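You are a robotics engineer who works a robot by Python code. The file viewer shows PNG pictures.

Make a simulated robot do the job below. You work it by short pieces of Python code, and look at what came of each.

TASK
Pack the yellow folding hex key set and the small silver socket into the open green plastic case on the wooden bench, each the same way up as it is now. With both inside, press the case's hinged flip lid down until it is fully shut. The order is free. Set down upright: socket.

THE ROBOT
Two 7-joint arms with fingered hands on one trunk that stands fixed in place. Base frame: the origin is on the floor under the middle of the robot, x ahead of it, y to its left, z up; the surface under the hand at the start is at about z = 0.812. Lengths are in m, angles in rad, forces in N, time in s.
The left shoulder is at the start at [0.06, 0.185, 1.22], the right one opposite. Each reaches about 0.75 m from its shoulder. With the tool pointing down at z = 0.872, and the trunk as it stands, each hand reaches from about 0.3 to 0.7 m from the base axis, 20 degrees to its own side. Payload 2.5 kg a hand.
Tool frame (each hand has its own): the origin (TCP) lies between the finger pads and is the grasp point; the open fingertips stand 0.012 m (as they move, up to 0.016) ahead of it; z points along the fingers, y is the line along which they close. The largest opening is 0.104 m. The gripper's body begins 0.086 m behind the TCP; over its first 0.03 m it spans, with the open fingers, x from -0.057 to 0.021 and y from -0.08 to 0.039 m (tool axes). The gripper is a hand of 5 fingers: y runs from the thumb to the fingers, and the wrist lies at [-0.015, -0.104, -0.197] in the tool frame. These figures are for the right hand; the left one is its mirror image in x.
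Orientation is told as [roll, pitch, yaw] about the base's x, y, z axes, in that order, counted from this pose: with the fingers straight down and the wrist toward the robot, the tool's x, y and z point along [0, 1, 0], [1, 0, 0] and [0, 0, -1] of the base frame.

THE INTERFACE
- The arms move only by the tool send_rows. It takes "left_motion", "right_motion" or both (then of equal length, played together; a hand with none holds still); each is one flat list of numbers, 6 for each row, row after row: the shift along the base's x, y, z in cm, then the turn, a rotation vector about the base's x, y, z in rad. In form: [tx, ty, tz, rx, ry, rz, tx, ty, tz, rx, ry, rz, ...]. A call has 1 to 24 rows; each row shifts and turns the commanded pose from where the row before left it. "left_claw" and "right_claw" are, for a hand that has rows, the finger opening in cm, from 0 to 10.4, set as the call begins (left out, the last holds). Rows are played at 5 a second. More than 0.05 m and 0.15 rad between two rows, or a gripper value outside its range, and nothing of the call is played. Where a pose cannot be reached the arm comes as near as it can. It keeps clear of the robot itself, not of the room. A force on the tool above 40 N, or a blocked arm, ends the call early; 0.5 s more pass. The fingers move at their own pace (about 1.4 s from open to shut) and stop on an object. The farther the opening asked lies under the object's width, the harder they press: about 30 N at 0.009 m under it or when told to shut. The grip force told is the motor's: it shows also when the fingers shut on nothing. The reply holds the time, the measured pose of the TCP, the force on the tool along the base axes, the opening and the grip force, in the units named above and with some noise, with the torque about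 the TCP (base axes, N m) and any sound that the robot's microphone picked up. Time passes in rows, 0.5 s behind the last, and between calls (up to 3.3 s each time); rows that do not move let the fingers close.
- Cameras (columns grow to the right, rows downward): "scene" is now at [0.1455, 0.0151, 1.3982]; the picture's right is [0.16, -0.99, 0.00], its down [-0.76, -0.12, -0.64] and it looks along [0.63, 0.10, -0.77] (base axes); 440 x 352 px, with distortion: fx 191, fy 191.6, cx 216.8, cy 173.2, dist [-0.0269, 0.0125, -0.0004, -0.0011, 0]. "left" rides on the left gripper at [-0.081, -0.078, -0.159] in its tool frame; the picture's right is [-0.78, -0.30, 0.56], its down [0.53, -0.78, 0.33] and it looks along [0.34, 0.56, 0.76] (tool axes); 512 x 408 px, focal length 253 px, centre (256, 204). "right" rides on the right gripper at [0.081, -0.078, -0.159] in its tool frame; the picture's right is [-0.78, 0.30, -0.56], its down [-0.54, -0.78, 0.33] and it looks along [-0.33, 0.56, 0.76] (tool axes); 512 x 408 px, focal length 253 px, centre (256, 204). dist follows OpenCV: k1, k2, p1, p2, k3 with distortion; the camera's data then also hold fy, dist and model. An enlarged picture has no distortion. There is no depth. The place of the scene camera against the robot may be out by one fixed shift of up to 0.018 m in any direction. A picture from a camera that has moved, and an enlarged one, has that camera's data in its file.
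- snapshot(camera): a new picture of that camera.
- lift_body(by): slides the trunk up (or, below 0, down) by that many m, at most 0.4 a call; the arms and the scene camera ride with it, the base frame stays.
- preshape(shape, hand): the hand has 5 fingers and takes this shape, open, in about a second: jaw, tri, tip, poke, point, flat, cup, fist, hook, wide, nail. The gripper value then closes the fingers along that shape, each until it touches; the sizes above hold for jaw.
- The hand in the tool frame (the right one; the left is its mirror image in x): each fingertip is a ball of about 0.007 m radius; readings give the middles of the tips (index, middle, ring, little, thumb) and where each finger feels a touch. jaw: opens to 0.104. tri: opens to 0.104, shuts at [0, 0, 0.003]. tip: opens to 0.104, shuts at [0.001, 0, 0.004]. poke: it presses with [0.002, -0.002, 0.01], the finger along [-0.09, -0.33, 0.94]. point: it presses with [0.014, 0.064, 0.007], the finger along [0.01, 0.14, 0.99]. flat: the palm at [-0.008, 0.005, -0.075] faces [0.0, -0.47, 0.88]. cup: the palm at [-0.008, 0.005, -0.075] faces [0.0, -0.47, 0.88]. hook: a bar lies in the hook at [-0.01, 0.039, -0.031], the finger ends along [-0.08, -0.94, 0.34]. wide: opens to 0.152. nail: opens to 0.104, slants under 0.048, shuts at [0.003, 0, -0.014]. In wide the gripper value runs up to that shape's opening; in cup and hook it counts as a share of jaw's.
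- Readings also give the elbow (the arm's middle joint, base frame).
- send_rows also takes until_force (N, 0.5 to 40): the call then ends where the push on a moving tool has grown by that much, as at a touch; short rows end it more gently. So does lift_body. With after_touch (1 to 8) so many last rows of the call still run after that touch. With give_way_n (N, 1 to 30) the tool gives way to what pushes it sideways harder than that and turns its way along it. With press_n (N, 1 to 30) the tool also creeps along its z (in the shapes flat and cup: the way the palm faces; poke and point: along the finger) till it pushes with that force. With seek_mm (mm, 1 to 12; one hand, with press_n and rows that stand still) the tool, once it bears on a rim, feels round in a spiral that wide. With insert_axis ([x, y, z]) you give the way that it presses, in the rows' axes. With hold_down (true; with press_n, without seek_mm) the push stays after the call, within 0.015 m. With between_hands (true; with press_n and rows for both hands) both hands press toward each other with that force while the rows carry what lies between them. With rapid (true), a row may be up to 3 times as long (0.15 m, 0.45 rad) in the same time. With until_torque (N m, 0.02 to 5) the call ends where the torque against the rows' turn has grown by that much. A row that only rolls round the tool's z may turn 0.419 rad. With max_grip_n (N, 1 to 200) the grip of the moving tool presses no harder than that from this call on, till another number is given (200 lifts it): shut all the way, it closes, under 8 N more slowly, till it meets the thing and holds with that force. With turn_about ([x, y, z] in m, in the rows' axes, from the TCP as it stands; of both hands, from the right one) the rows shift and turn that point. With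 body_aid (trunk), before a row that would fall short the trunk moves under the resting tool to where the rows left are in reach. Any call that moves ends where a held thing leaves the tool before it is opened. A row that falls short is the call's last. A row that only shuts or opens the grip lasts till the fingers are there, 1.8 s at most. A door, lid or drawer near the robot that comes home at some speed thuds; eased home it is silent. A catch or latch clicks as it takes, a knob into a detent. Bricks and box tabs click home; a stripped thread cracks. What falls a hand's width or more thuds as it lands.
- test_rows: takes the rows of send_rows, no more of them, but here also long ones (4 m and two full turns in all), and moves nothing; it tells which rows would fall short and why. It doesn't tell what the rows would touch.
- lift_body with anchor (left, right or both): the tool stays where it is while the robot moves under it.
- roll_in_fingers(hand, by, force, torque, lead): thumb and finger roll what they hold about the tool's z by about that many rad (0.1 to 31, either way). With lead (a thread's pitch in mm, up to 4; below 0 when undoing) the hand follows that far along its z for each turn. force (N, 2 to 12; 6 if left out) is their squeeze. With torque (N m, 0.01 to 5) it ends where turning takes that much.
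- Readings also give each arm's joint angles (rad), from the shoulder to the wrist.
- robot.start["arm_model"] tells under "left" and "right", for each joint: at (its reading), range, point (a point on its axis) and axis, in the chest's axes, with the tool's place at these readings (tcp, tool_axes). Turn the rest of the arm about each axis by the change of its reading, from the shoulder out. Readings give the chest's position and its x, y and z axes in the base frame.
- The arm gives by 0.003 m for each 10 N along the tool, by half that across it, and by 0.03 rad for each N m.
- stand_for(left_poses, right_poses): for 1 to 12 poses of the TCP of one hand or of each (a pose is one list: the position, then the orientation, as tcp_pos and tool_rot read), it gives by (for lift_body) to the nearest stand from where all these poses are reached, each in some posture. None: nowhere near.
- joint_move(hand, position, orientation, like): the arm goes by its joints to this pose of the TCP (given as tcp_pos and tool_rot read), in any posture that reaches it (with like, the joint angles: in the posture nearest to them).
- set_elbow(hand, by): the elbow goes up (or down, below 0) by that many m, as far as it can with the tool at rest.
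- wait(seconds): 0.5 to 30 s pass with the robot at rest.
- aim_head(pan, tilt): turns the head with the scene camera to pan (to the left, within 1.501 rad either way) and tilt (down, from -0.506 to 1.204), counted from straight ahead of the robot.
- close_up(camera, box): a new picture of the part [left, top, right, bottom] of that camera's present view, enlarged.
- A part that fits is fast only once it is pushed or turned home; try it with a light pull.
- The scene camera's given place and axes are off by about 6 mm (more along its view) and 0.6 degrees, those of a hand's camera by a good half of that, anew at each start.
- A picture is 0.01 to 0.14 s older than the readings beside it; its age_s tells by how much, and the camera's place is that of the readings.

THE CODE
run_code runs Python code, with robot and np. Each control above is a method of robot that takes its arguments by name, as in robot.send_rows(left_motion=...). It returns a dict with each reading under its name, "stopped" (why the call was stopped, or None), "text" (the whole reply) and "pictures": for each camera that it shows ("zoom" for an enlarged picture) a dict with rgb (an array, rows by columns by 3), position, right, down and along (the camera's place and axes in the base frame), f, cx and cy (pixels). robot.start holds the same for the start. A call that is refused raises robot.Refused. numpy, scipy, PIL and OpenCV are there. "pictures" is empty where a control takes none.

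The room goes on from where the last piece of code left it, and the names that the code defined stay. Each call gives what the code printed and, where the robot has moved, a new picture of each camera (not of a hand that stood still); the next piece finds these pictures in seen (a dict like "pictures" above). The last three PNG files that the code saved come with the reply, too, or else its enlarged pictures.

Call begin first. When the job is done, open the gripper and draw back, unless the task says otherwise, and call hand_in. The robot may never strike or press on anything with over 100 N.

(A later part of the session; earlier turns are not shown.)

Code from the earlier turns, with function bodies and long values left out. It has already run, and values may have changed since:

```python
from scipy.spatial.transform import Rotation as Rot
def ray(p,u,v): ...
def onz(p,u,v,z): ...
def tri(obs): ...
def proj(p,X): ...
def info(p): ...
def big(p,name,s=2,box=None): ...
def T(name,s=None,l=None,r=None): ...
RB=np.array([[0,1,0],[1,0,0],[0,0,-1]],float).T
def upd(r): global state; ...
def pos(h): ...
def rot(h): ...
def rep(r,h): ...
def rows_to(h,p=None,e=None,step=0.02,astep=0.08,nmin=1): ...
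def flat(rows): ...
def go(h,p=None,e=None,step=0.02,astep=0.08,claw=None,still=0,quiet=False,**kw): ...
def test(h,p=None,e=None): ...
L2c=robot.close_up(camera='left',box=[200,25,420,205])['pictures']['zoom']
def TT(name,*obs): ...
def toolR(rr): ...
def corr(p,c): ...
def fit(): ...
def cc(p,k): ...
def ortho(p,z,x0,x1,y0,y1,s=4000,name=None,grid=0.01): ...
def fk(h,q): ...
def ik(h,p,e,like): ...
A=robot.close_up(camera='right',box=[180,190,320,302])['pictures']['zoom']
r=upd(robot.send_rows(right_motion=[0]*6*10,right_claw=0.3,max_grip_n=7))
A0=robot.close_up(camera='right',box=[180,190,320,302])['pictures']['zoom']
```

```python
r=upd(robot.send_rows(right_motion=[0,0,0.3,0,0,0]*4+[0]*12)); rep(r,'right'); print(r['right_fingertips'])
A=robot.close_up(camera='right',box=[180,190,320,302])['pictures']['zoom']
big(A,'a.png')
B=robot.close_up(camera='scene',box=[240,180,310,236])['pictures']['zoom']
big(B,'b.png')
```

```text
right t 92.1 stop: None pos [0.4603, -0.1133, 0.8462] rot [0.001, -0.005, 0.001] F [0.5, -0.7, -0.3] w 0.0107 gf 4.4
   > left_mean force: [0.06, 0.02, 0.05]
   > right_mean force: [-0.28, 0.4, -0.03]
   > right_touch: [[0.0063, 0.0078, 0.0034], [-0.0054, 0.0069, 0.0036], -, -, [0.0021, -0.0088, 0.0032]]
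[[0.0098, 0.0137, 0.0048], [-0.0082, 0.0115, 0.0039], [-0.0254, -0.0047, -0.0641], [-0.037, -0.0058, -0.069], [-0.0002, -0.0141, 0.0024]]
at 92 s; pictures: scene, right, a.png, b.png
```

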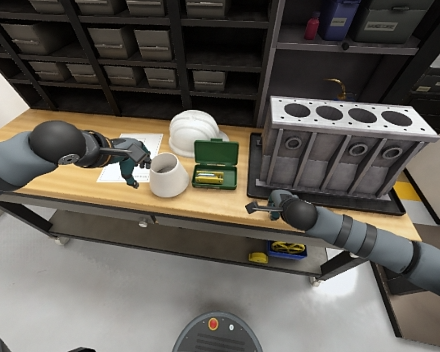

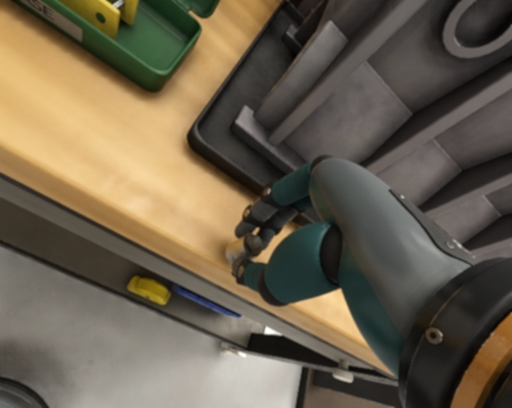

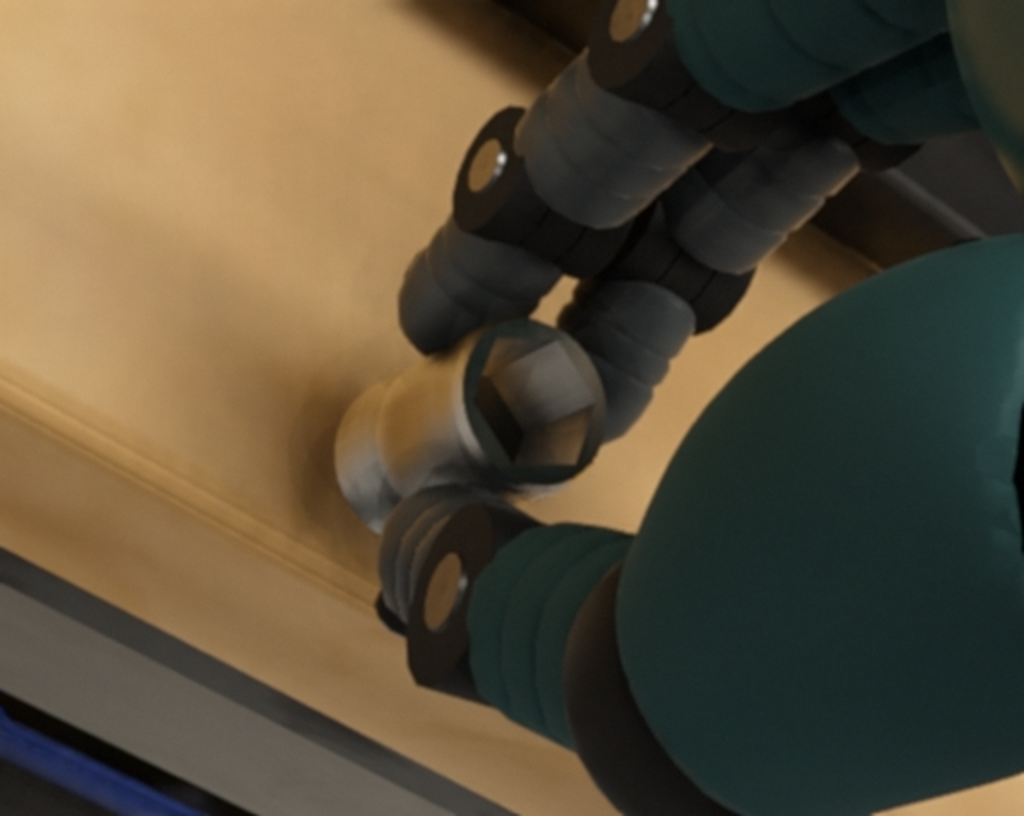

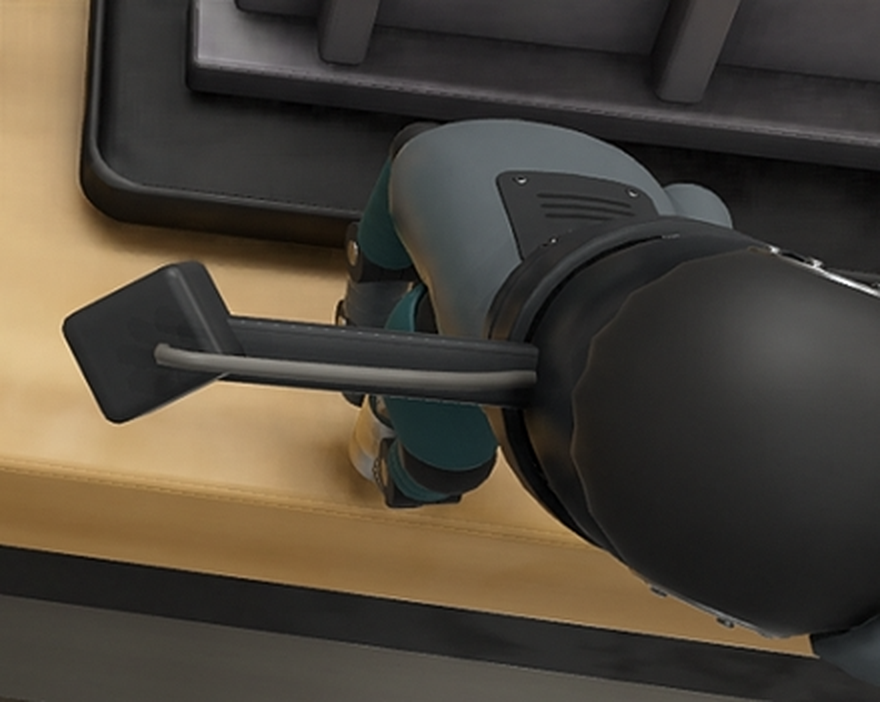

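```python
r=go('right',[0.475,-0.10,0.885],[0,0,0],step=0.01)
r=go('right',[0.49,0.035,0.885],[0,0,0.05],step=0.012)
test('right',[0.60,0.039,0.836],[0,0,0.07])
r=go('right',[0.598,0.039,0.878],[0,0,0.07],step=0.008,until_force=4,still=2); print(r['right_joint angles'],r['right_elbow'])
A=robot.close_up(camera='right',box=[110,120,350,312])['pictures']['zoom']
big(A,'a.png')
B=robot.close_up(camera='scene',box=[180,130,290,218])['pictures']['zoom']
big(B,'b.png')
ortho(cc(A,'r'),0.842,0.53,0.67,-0.02,0.12,s=6000,name='c.png');
```

```text
right t 93.5 stop: None pos [0.4748, -0.1002, 0.8847] rot [-0.004, 0.003, -0.001] F [0.5, -0.7, -0.2] w 0.0107 gf 5.6
   > right_touch: [[0.0065, 0.0084, 0.0042], [-0.0049, 0.007, 0.0028], -, -, [0.0019, -0.008, 0.0034]]
right t 96.4 stop: None pos [0.491, 0.0345, 0.8843] rot [0.002, -0.003, 0.041] F [0.3, 0.1, -1.2] w 0.0107 gf 5.0
   > right_touch: [[0.0068, 0.0081, 0.0043], [-0.0046, 0.0068, 0.0033], -, -, [0.0016, -0.009, 0.0028]]
every row is in reach
right fingertips at the last pose, as now bent (base frame): [[0.612, 0.05, 0.833], [0.612, 0.033, 0.834], [0.597, 0.015, 0.901], [0.597, 0.003, 0.906], [0.586, 0.04, 0.834]]
right t 101.8 stop: None pos [0.5987, 0.0402, 0.8782] rot [0.002, 0.0, 0.077] F [0.0, 0.1, 0.3] w 0.01 gf 4.6
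   > left_mean force: [0.0, 0.13, -0.07]
   > right_mean force: [0.04, 0.18, -0.43]
   > right_touch: [[0.0067, 0.0084, 0.0041], [-0.0064, 0.0065, 0.0042], -, -, [0.002, -0.0076, 0.0031]]
[1.196, -0.007, -1.443, 0.85, -2.47, 0.993, -2.159] [0.3135, -0.161, 1.124]
at 102 s; pictures: scene, right, a.png, b.png, c.png
```

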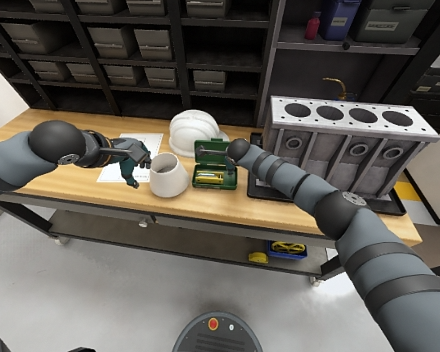

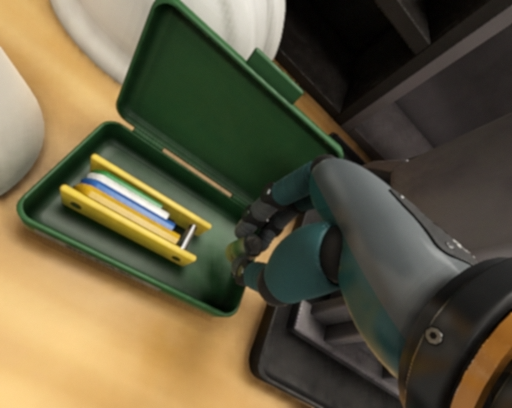

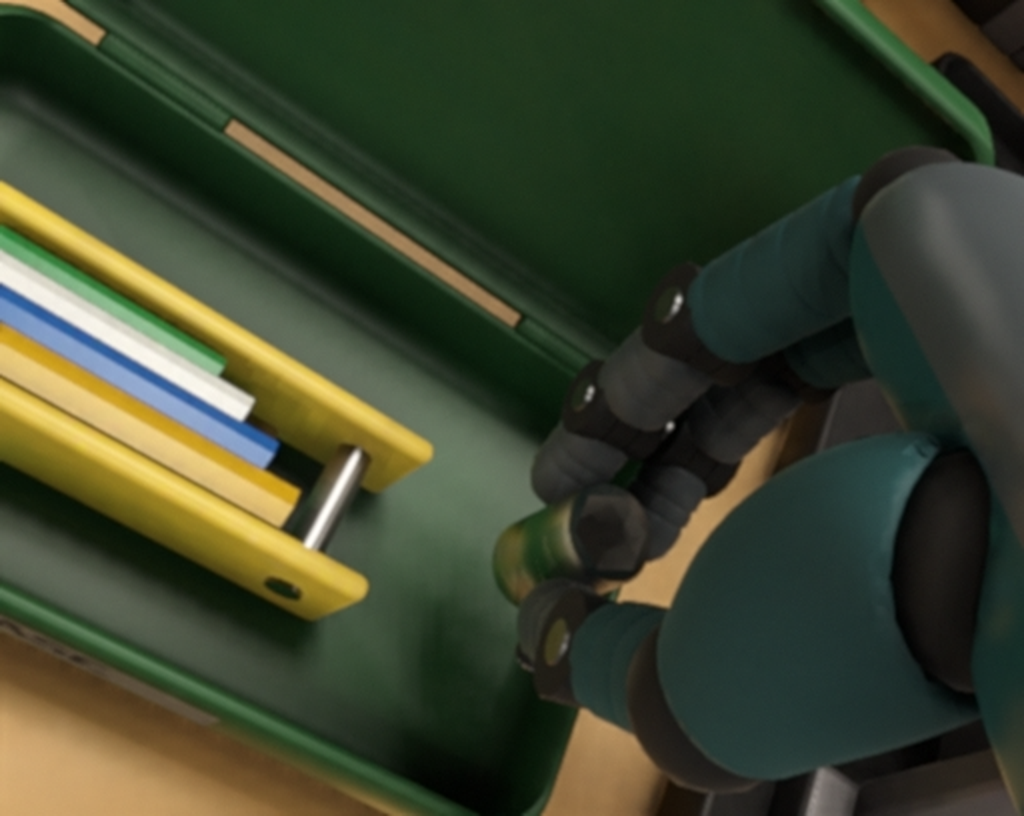

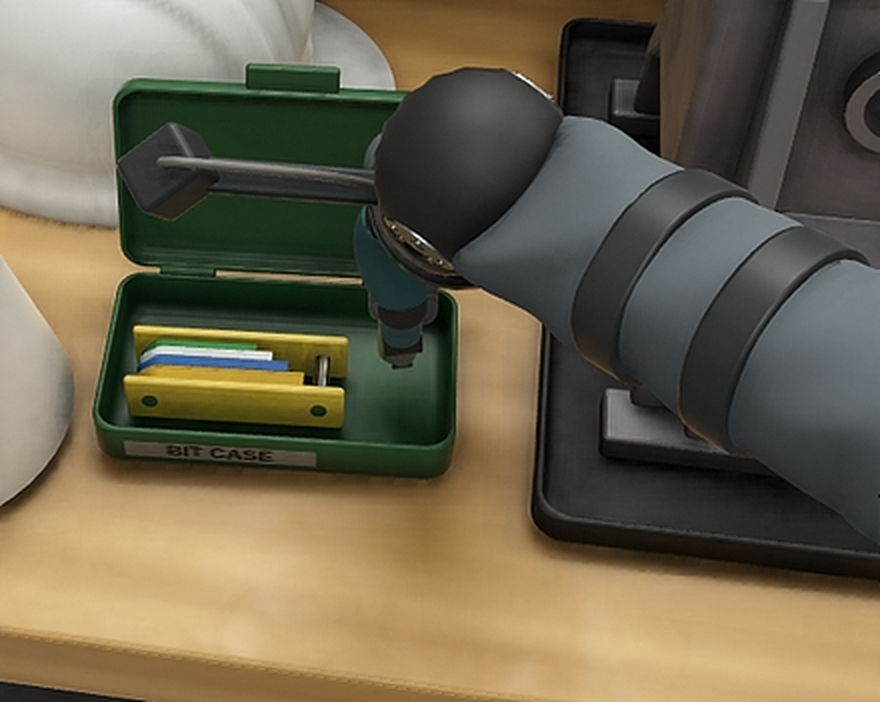

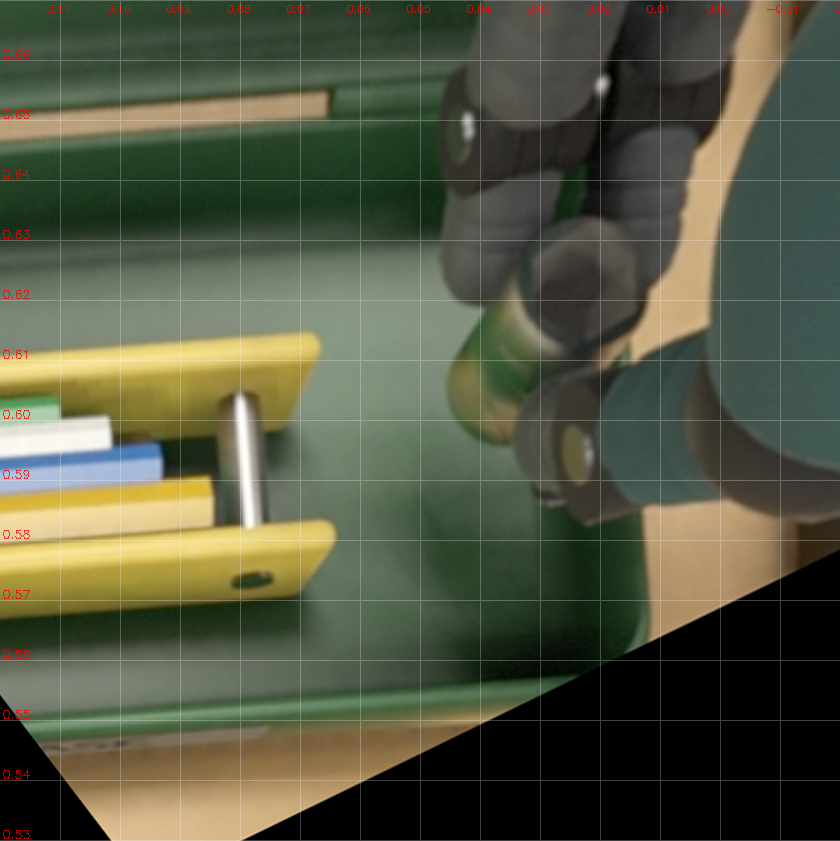

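```python
r=go('right',[0.599,0.0415,0.845],[0,0,0.07],step=0.005,until_force=3,still=1)
A0=robot.close_up(camera='right',box=[180,190,320,302])['pictures']['zoom']
if not r['stopped']:
    r=upd(robot.send_rows(right_motion=[0,0,-0.07,0,0,0]*14,until_force=1.5)); rep(r,'right')
r=upd(robot.wait(seconds=1.0)); rep(r,'right')
A=robot.close_up(camera='right',box=[180,190,320,302])['pictures']['zoom']
def gam(p,name,g=0.6,s=2):
    im=(255*(np.asarray(p['rgb'])/255.)**g).astype(np.uint8); big({'rgb':im},name,s)
gam(A0,'a.png');gam(A,'b.png')
```

```text
right t 103.7 stop: None pos [0.5972, 0.0431, 0.8465] rot [-0.005, 0.001, 0.069] F [0.4, -0.5, 0.0] w 0.01 gf 4.7
   > right_touch: [[0.0073, 0.0086, 0.0041], [-0.0063, 0.0071, 0.004], -, -, [0.0021, -0.0073, 0.0029]]
right t 107.1 stop: stopped in row 14 (right hand): the force on the tool changed by as much as was asked; the commanded pose now lies on the row's line, as far along as the tool got pos [0.5966, 0.0423, 0.8384] rot [-0.005, 0.003, 0.068] F [0.2, -0.8, 0.4] w 0.0098 gf 4.6
   > right_touch: [[0.0072, 0.0084, 0.0056], [-0.0053, 0.0069, 0.004], -, -, [0.002, -0.0091, 0.0029]]
right t 108.1 stop: None pos [0.5966, 0.0424, 0.8384] rot [-0.005, 0.003, 0.068] F [-0.9, 0.0, 1.8] w 0.0089 gf 4.4
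   > left_mean force: [-0.02, -0.26, 0.08]
   > right_mean force: [-0.44, 0.02, 0.77]
   > right_touch: [[0.0071, 0.0077, 0.0046], [-0.005, 0.0066, 0.0035], -, -, [0.0018, -0.008, 0.0026]]
at 108 s; pictures: scene, right, a.png, b.png
```

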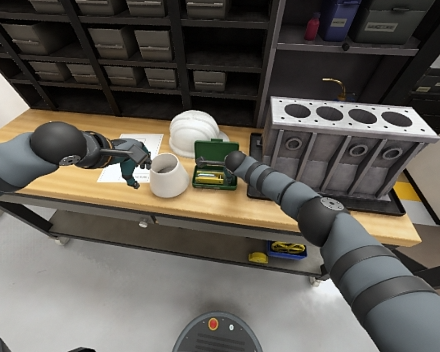

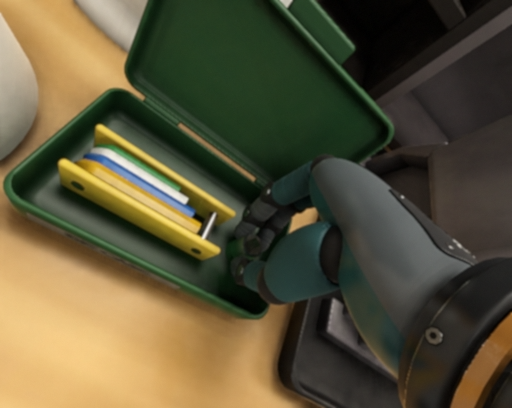

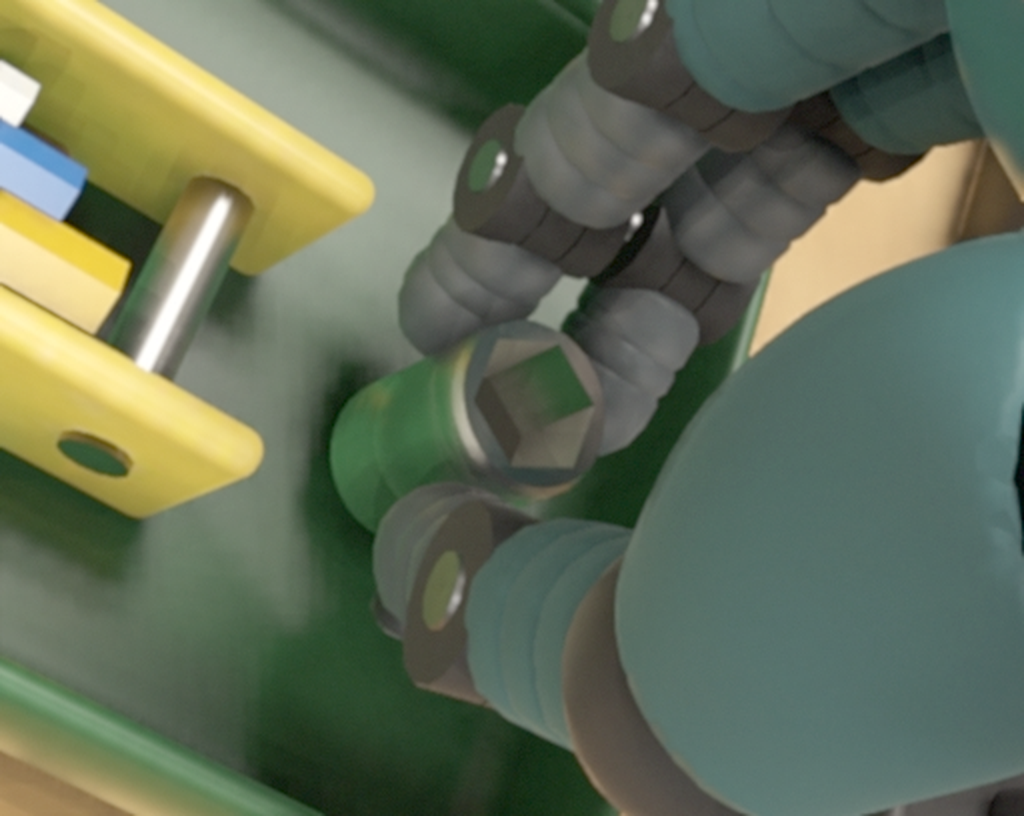

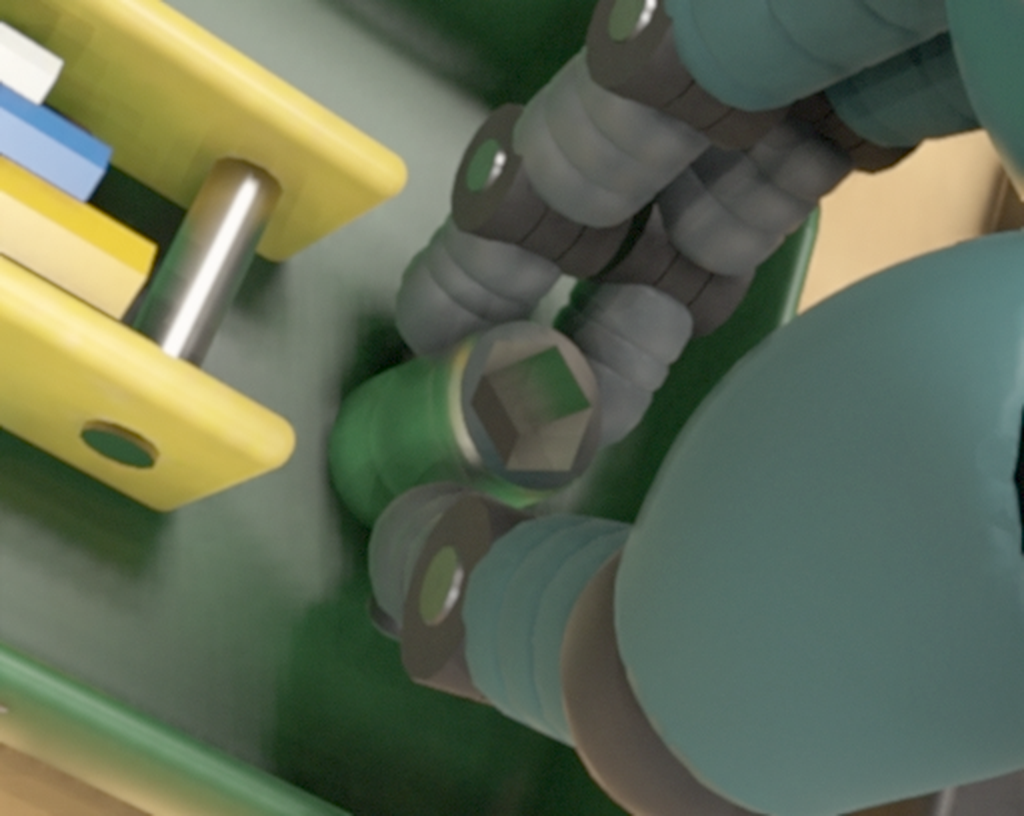

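```python
r=upd(robot.send_rows(right_motion=[0]*6*4,right_claw=1.9)); rep(r,'right')
r=upd(robot.send_rows(right_motion=[0]*6*4,right_claw=3.3)); rep(r,'right'); print(r['right_fingertips'])
A=robot.close_up(camera='right',box=[180,190,320,302])['pictures']['zoom']
gam(A,'a.png')
```

```text
right t 110.8 stop: None pos [0.5971, 0.0424, 0.8379] rot [-0.005, 0.003, 0.068] F [0.2, -0.3, 0.5] w 0.0185 gf 0.2
   > left_mean force: [0.04, 0.08, -0.09]
   > right_mean force: [-0.02, 0.04, 0.2]
right t 112.2 stop: None pos [0.5972, 0.0424, 0.8379] rot [-0.005, 0.003, 0.068] F [-1.1, -0.2, 0.3] w 0.032 gf 0.0
   > left_mean force: [-0.02, -0.12, 0.12]
   > right_mean force: [0.31, -0.01, 0.12]
[[0.0096, 0.0243, 0.0048], [-0.0074, 0.0224, 0.0041], [-0.0241, -0.0071, -0.0548], [-0.0366, -0.008, -0.0621], [-0.0005, -0.0239, 0.0024]]
at 112 s; pictures: scene, right, a.png
```

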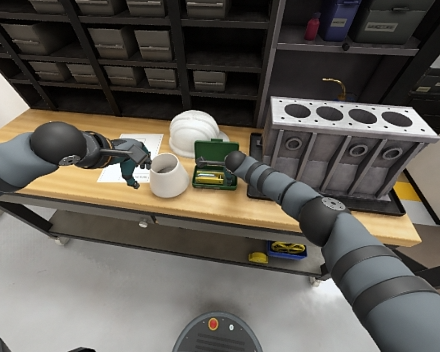

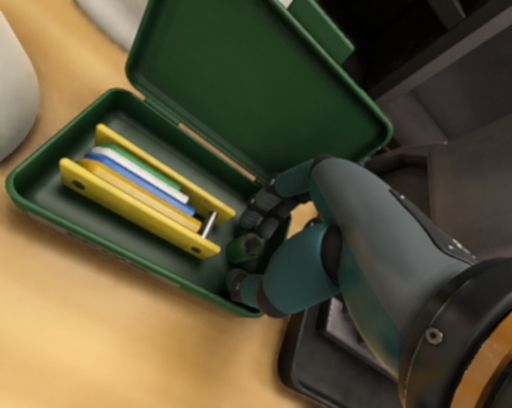

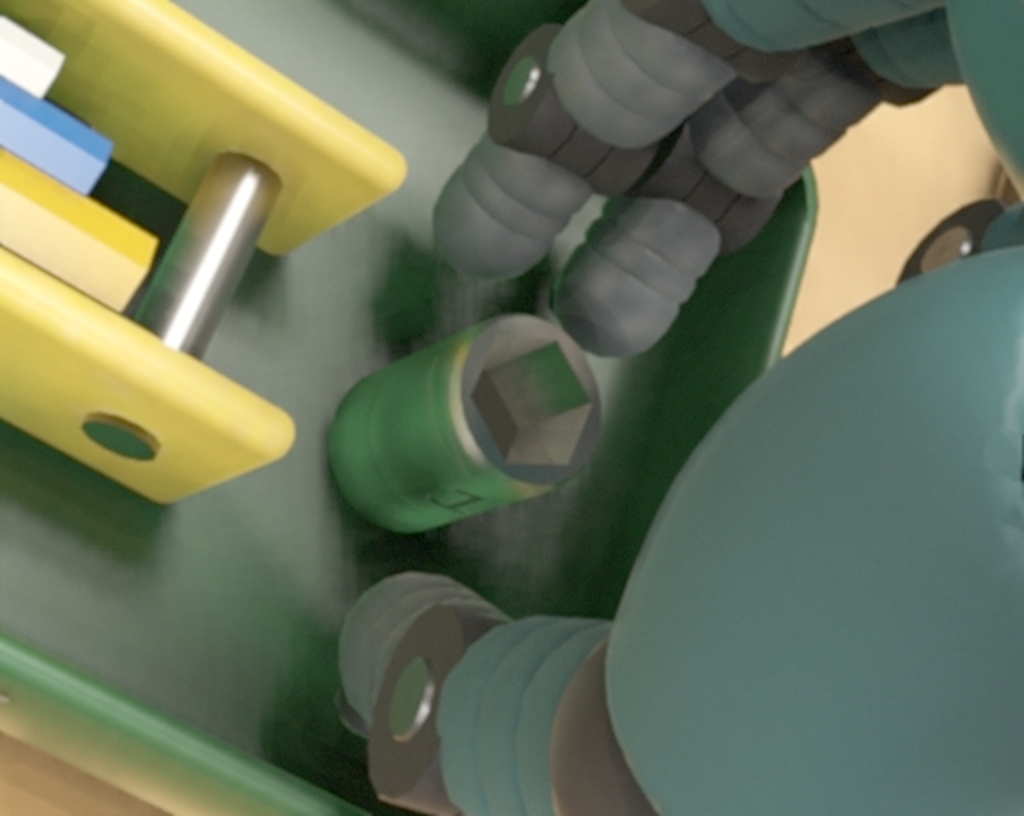

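```python
r=upd(robot.send_rows(right_motion=[0,0,0.5,0,0,0]*8+[-0.2,0,1.0,0,0,0]*6,until_force=4)); rep(r,'right')
R6=robot.snapshot(camera='right')['pictures']['right']
r=go('right',[0.585,0.04,1.01],[0,0,0])
R7=robot.snapshot(camera='right')['pictures']['right']
R7z=robot.close_up(camera='right',box=[0,0,330,264])['pictures']['zoom']
B=robot.close_up(camera='scene',box=[160,105,270,205])['pictures']['zoom']
big(R6,'a.png');big(R7z,'b.png');big(B,'c.png')
```

```text
right t 117.5 stop: None pos [0.5858, 0.0412, 0.9389] rot [-0.005, 0.003, 0.068] F [0.8, -0.2, -0.9] w 0.032 gf 0.0
right t 118.7 stop: None pos [0.5851, 0.0395, 1.0099] rot [0.0, -0.002, 0.006] F [-0.6, -0.5, -0.4] w 0.032 gf 0.0
at 119 s; pictures: scene, right, a.png, b.png, c.png
```

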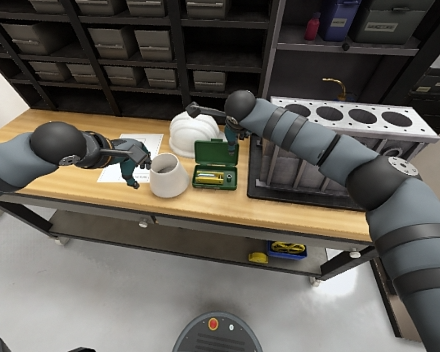

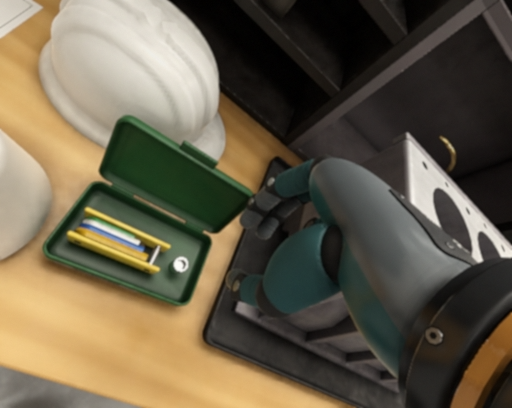

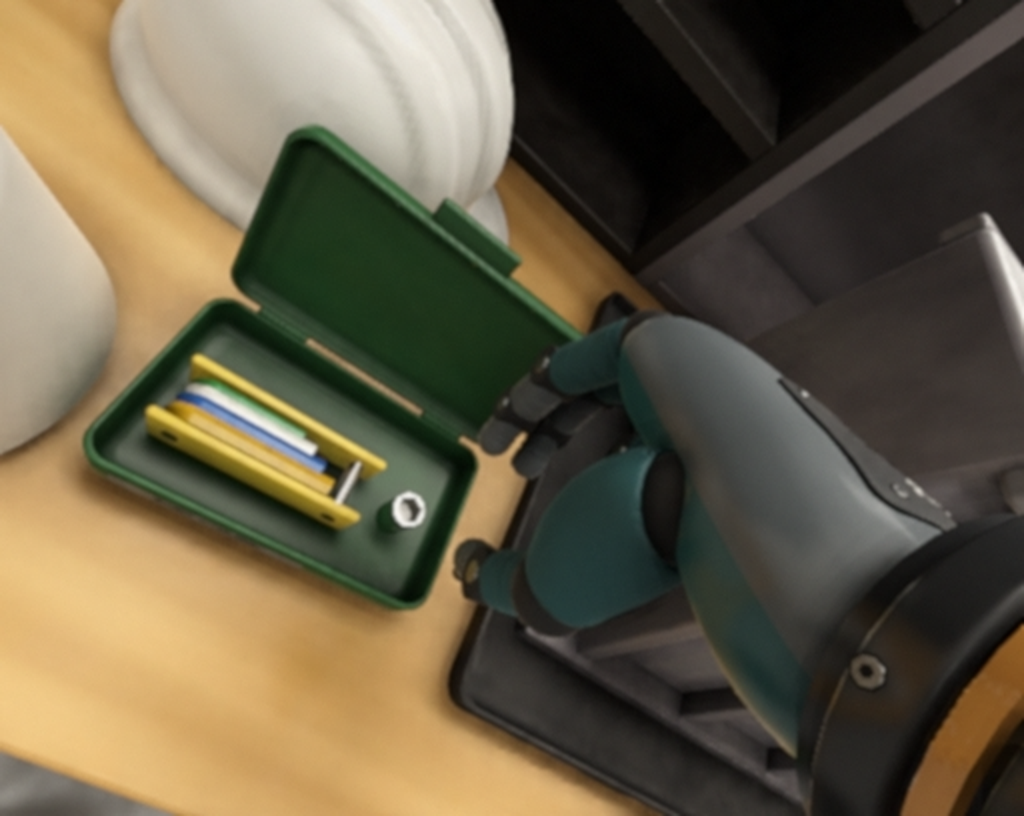

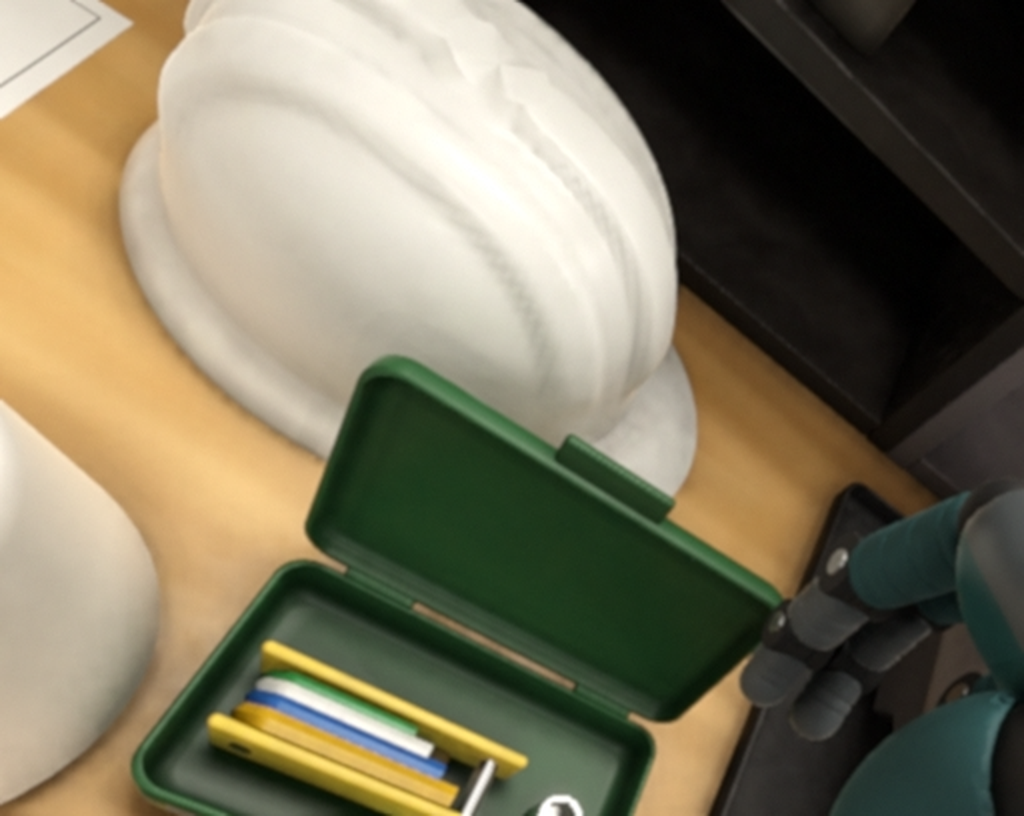

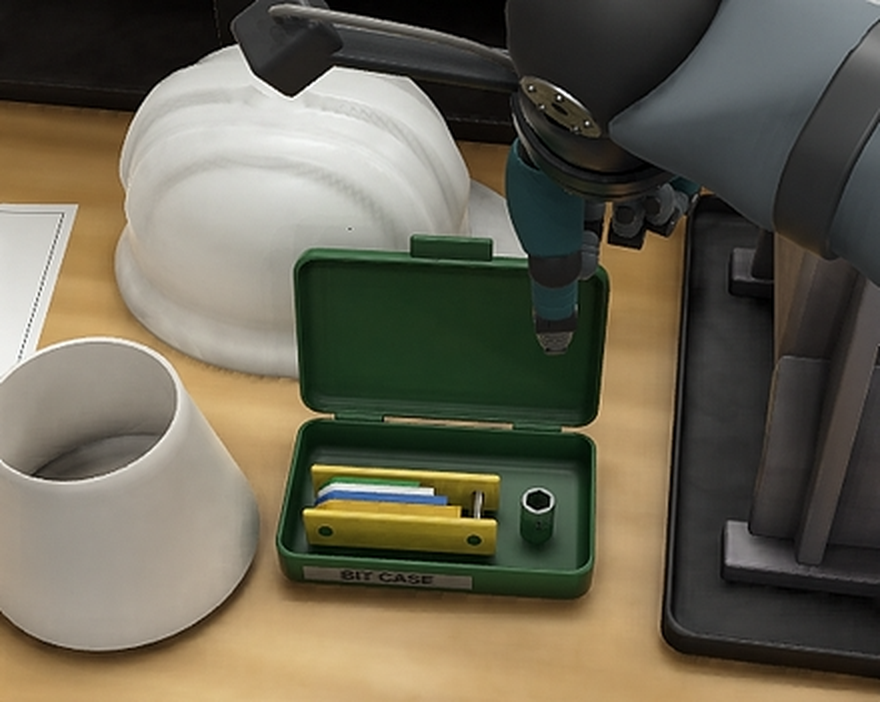

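```python
r=go('right',[0.50,0.0,1.01],[0,0,0])
r=go('right',[0.42,-0.14,1.02],[0,0,0])
ortho(cc(R7z,'r'),0.82,0.6,0.98,-0.05,0.40,s=2000,name='a.png',grid=0.02)
Bs=cc(B,'s'); Rz=cc(R7z,'r')
print('hat top',tri([(Bs,292/2,100/2),(Rz,500/2,75/2)]))
print('tab',tri([(Bs,412/2,237/2),(Rz,570/2,436/2),(cc(L2c,'l'),209/2,248/2)]))
for sh in ('point','poke'):
    r=upd(robot.preshape(shape=sh,hand='left')); print(sh,r['left_width'],r['left_fingertips'])
test('left',[0.71,0.09,0.93],[0,0,0])
test('left',[0.71,0.09,0.93],[0,-0.25,0])
```

```text
right t 120.0 stop: None pos [0.4993, 0.0002, 1.0096] rot [0.001, 0.0, -0.005] F [-0.3, 0.5, -0.4] w 0.032 gf 0.0
right t 122.3 stop: None pos [0.4195, -0.1399, 1.0207] rot [-0.001, 0.003, -0.004] F [0.2, -0.1, 0.0] w 0.032 gf 0.0
hat top (array([0.8005, 0.2199, 0.9489]), [0.0042, 0.0042])
tab (array([0.6798, 0.1248, 0.9506]), [0.0008, 0.0006, 0.0005])
point 0.0 [[-0.0149, 0.0679, -0.0019], [0.0104, -0.0078, -0.0555], [0.0265, -0.0111, -0.0555], [0.0381, -0.0101, -0.0611], [-0.0181, 0.0326, -0.0267]]
poke 0.0 [[-0.0011, 0.0054, 0.0049], [0.0098, -0.0033, -0.0451], [0.0251, -0.0065, -0.0497], [0.0376, -0.0085, -0.0567], [-0.0112, 0.0006, -0.0382]]
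left hand would fall short: row 9 (row 9: the arm is stretched; short by 0.036 m and 0.0 rad; no clear posture reaches the last pose from here; with body_aid the robot looks for a place from which the rows are in reach)
left fingertips at the last pose, as now bent (base frame): [[0.716, 0.09, 0.925], [0.708, 0.1, 0.975], [0.704, 0.116, 0.979], [0.702, 0.129, 0.986], [0.712, 0.08, 0.968]]
every row is in reach
left fingertips at the last pose, as now bent (base frame): [[0.717, 0.09, 0.926], [0.697, 0.1, 0.972], [0.692, 0.116, 0.975], [0.689, 0.129, 0.982], [0.703, 0.08, 0.967]]
at 126 s; pictures: scene, right, left, a.png
```

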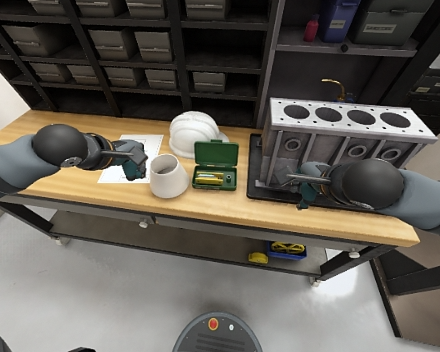

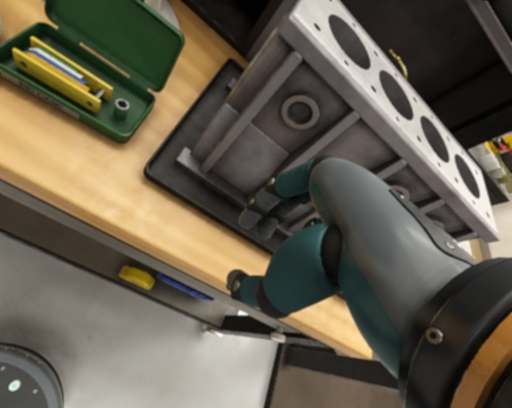

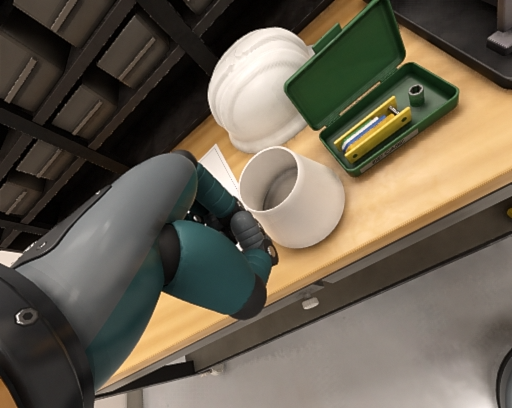

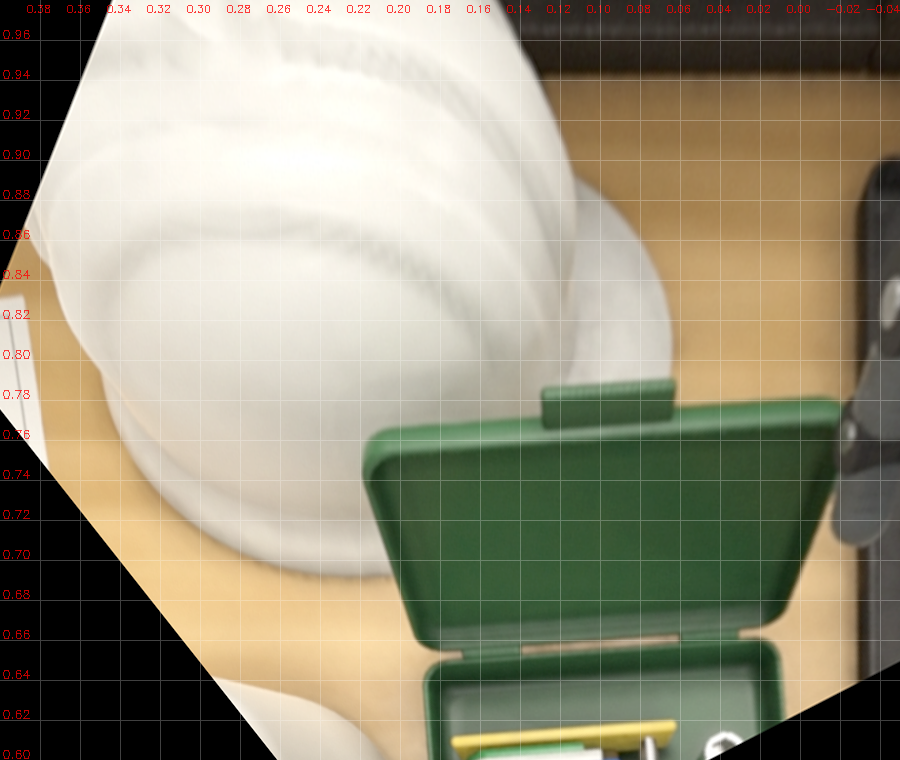

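```python
r=upd(robot.preshape(shape='jaw',hand='left'))
r=upd(robot.send_rows(left_motion=[0]*6*4,left_claw=6.5,max_grip_n=200)); print(r['left_fingertips'])
YAW=0.073; E=[0,-0.15,YAW]
ex=np.array([np.cos(YAW),np.sin(YAW),0]); ey=np.array([-np.sin(YAW),np.cos(YAW),0]); ez=np.array([0,0,1.])
H=np.array([0.650,0.101,0.842])
def lidpt(th,rad,off):
    t=np.radians(th); return H+rad*(-np.cos(t)*ex+np.sin(t)*ez)+off*(np.sin(t)*ex+np.cos(t)*ez)
mid=np.array(r['left_fingertips'][1])
def tcp_for(P,e=E): return P-Rot.from_euler('xyz',e).as_matrix()@RB@mid
P0=np.array([0.712,0.105,0.92])
print(tcp_for(P0))
test('left',tcp_for(P0),E)
r=go('left',[0.55,0.12,1.02],E)
r=go('left',tcp_for(P0+[0,0,0.065]),E,step=0.012,until_force=4,still=2)
A=robot.close_up(camera='left',box=[100,100,400,340])['pictures']['zoom']
B=robot.close_up(camera='scene',box=[160,85,270,205])['pictures']['zoom']
gam(A,'a.png',0.8);big(B,'b.png')
```

```text
[[-0.0055, 0.0384, 0.0043], [0.0107, 0.0405, 0.0041], [0.0268, 0.04, 0.0003], [0.0428, 0.0421, -0.0123], [-0.0003, -0.04, 0.0038]]
[0.67223077 0.0913631  0.91800172]
every row is in reach
left fingertips at the last pose, as now bent (base frame): [[0.713, 0.089, 0.92], [0.713, 0.106, 0.92], [0.711, 0.122, 0.924], [0.711, 0.138, 0.936], [0.634, 0.089, 0.909]]
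left t 130.5 stop: None pos [0.5504, 0.1191, 1.0229] rot [0.002, -0.146, 0.071] F [-0.4, -0.3, -0.3] w 0.065 gf 0.0
left t 137.2 stop: None pos [0.6733, 0.0925, 0.9812] rot [0.002, -0.151, 0.071] F [0.4, -0.1, -0.1] w 0.065 gf 0.1
   > left_mean force: [-0.08, 0.06, -0.15]
   > right_mean force: [0.02, -0.05, 0.03]
at 137 s; pictures: scene, left, a.png, b.png
```

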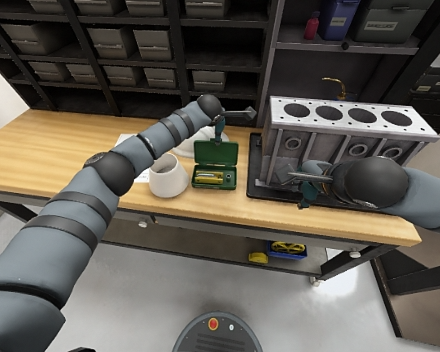

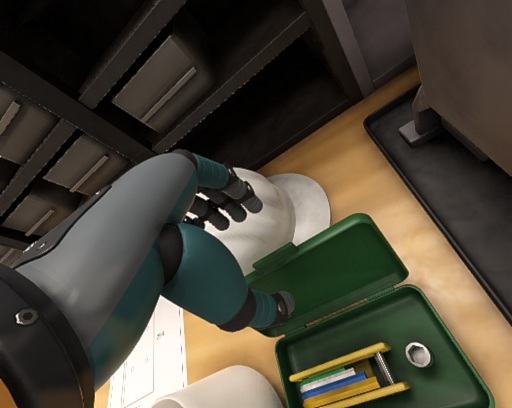

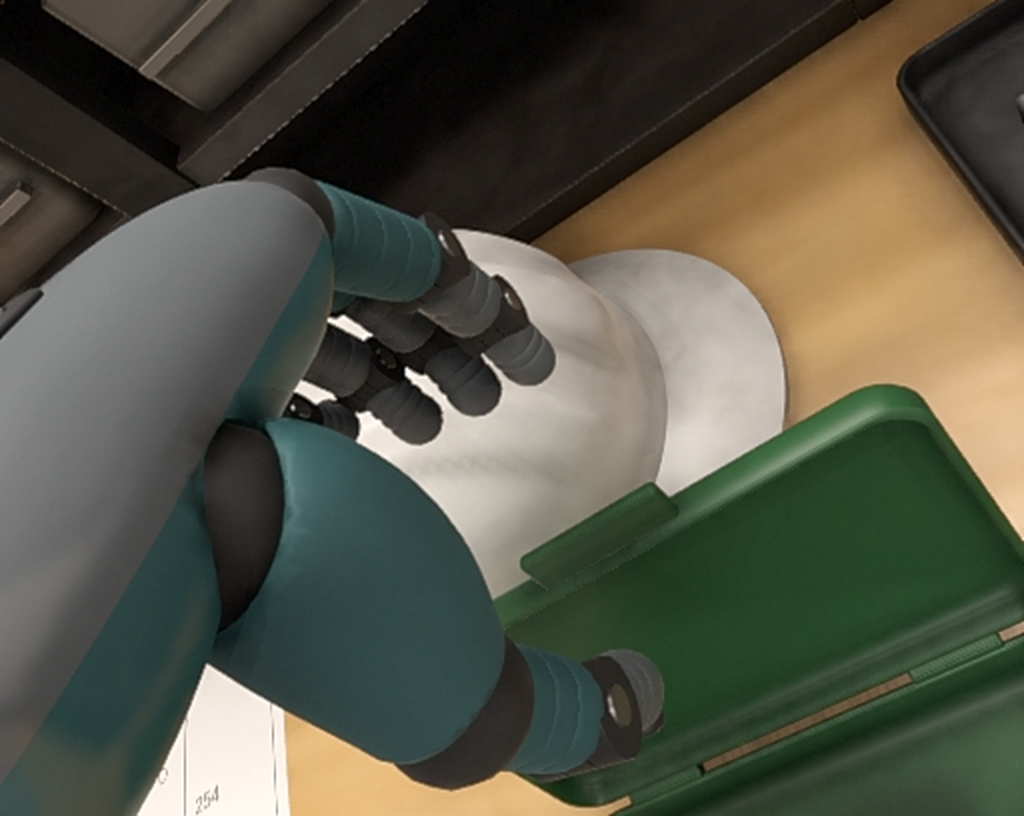

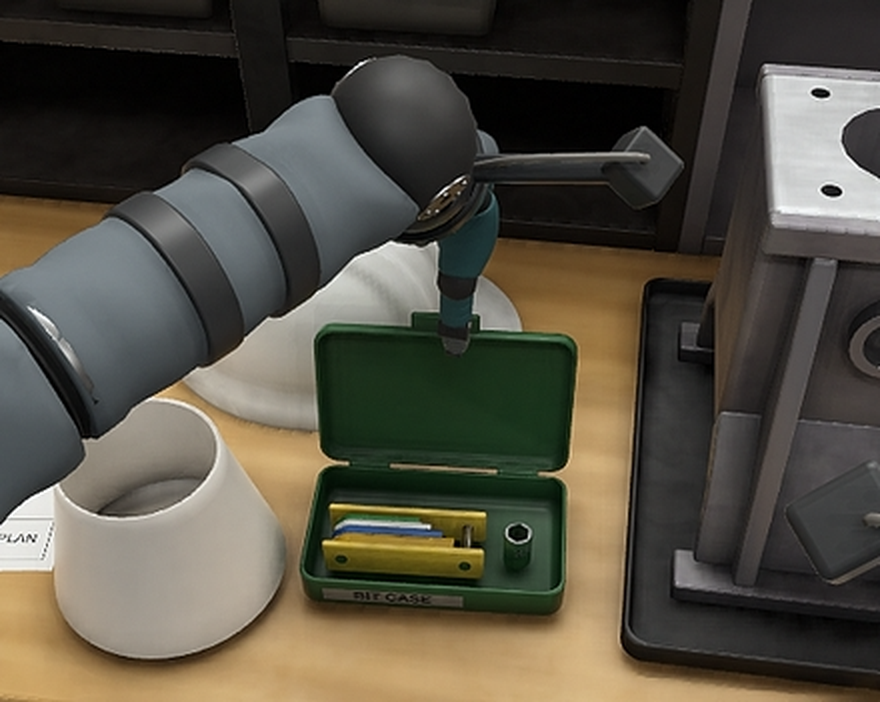

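```python
r=go('left',tcp_for(P0),E,step=0.006,until_force=2.5)
if not r['stopped']:
    r=go('left',tcp_for(lidpt(97,0.080,0.020)),E,step=0.003,until_force=3,still=2)
print(r.get('left_touch'))
A=robot.close_up(camera='left',box=[150,100,450,340])['pictures']['zoom']
B=robot.close_up(camera='scene',box=[160,95,270,205])['pictures']['zoom']
gam(A,'a.png',0.8);big(B,'b.png')
```

```text
left t 140.2 stop: None pos [0.671, 0.0932, 0.9162] rot [0.002, -0.152, 0.08] F [-0.4, 0.1, 0.2] w 0.065 gf 0.0
left t 143.0 stop: None pos [0.6406, 0.0891, 0.9198] rot [-0.006, -0.15, 0.072] F [0.9, -0.3, 0.2] w 0.065 gf 0.1
   > left_mean force: [-0.27, 0.08, -0.18]
   > right_mean force: [0.19, -0.22, -0.11]
None
at 143 s; pictures: scene, left, a.png, b.png
```

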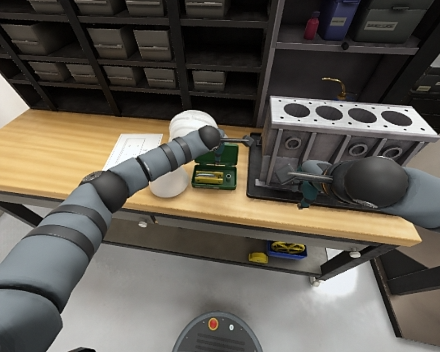

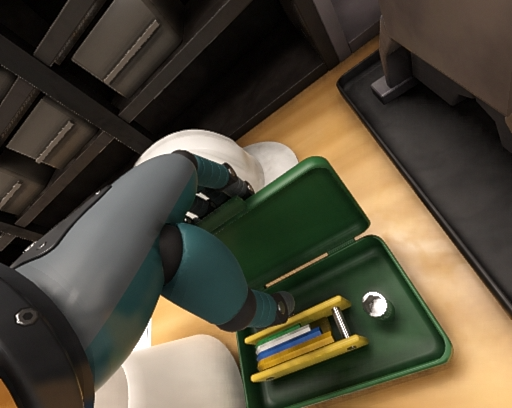

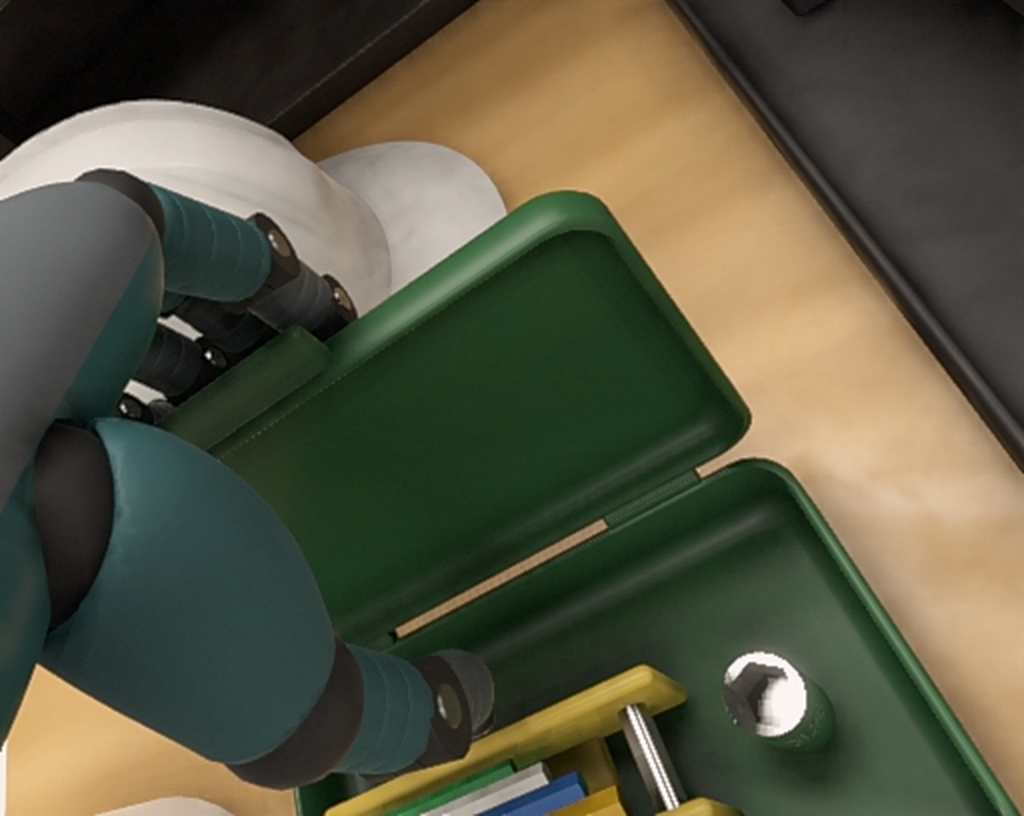

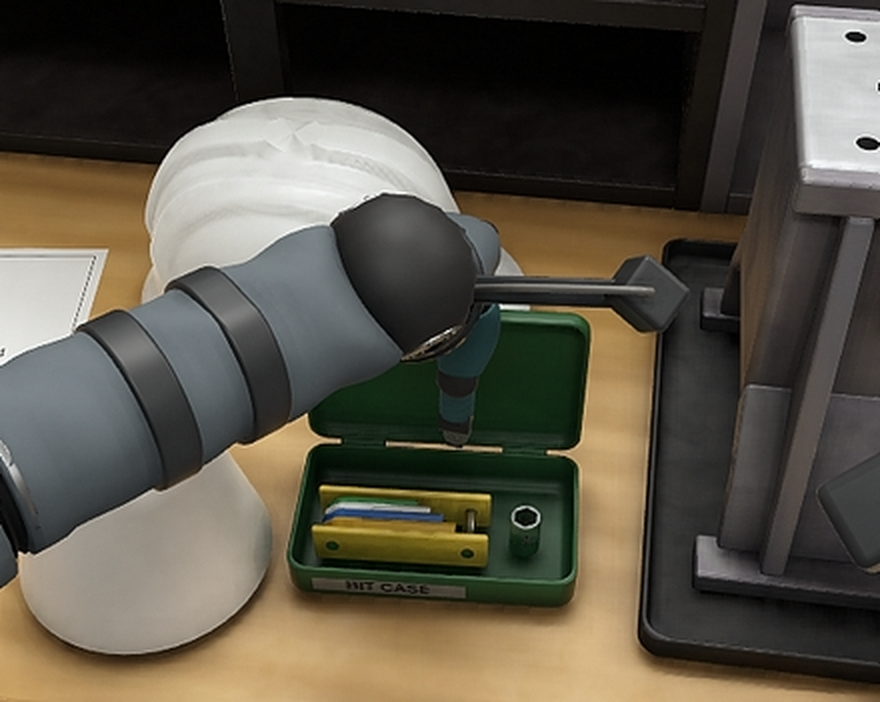

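```python
def arc(th0,th1,rad=0.080,off=0.020,dth=2.5,**kw):
    n=int(np.ceil(abs(th1-th0)/dth)); ths=np.linspace(th0,th1,n+1)
    pts=[tcp_for(lidpt(t,rad,off)) for t in ths]; pts[0]=pos('left')
    rows=[list((b-a)*100)+[0,0,0] for a,b in zip(pts[:-1],pts[1:])]+[[0]*6]*2
    r=upd(robot.send_rows(left_motion=flat(rows),**kw)); rep(r,'left'); return r
r=arc(97,65,until_force=3)
A=robot.close_up(camera='left',box=[150,100,450,340])['pictures']['zoom']
B=robot.close_up(camera='right',box=[0,0,200,160])['pictures']['zoom']
gam(A,'a.png',0.8);gam(B,'b.png',0.8)
```

```text
left t 146.2 stop: None pos [0.5948, 0.0859, 0.9214] rot [-0.006, -0.15, 0.072] F [0.0, -0.6, -0.7] w 0.0655 gf 0.1
   > left_mean force: [-0.13, -0.12, 0.18]
   > right_mean force: [0.13, 0.42, -0.17]
at 146 s; pictures: scene, left, a.png, b.png
```

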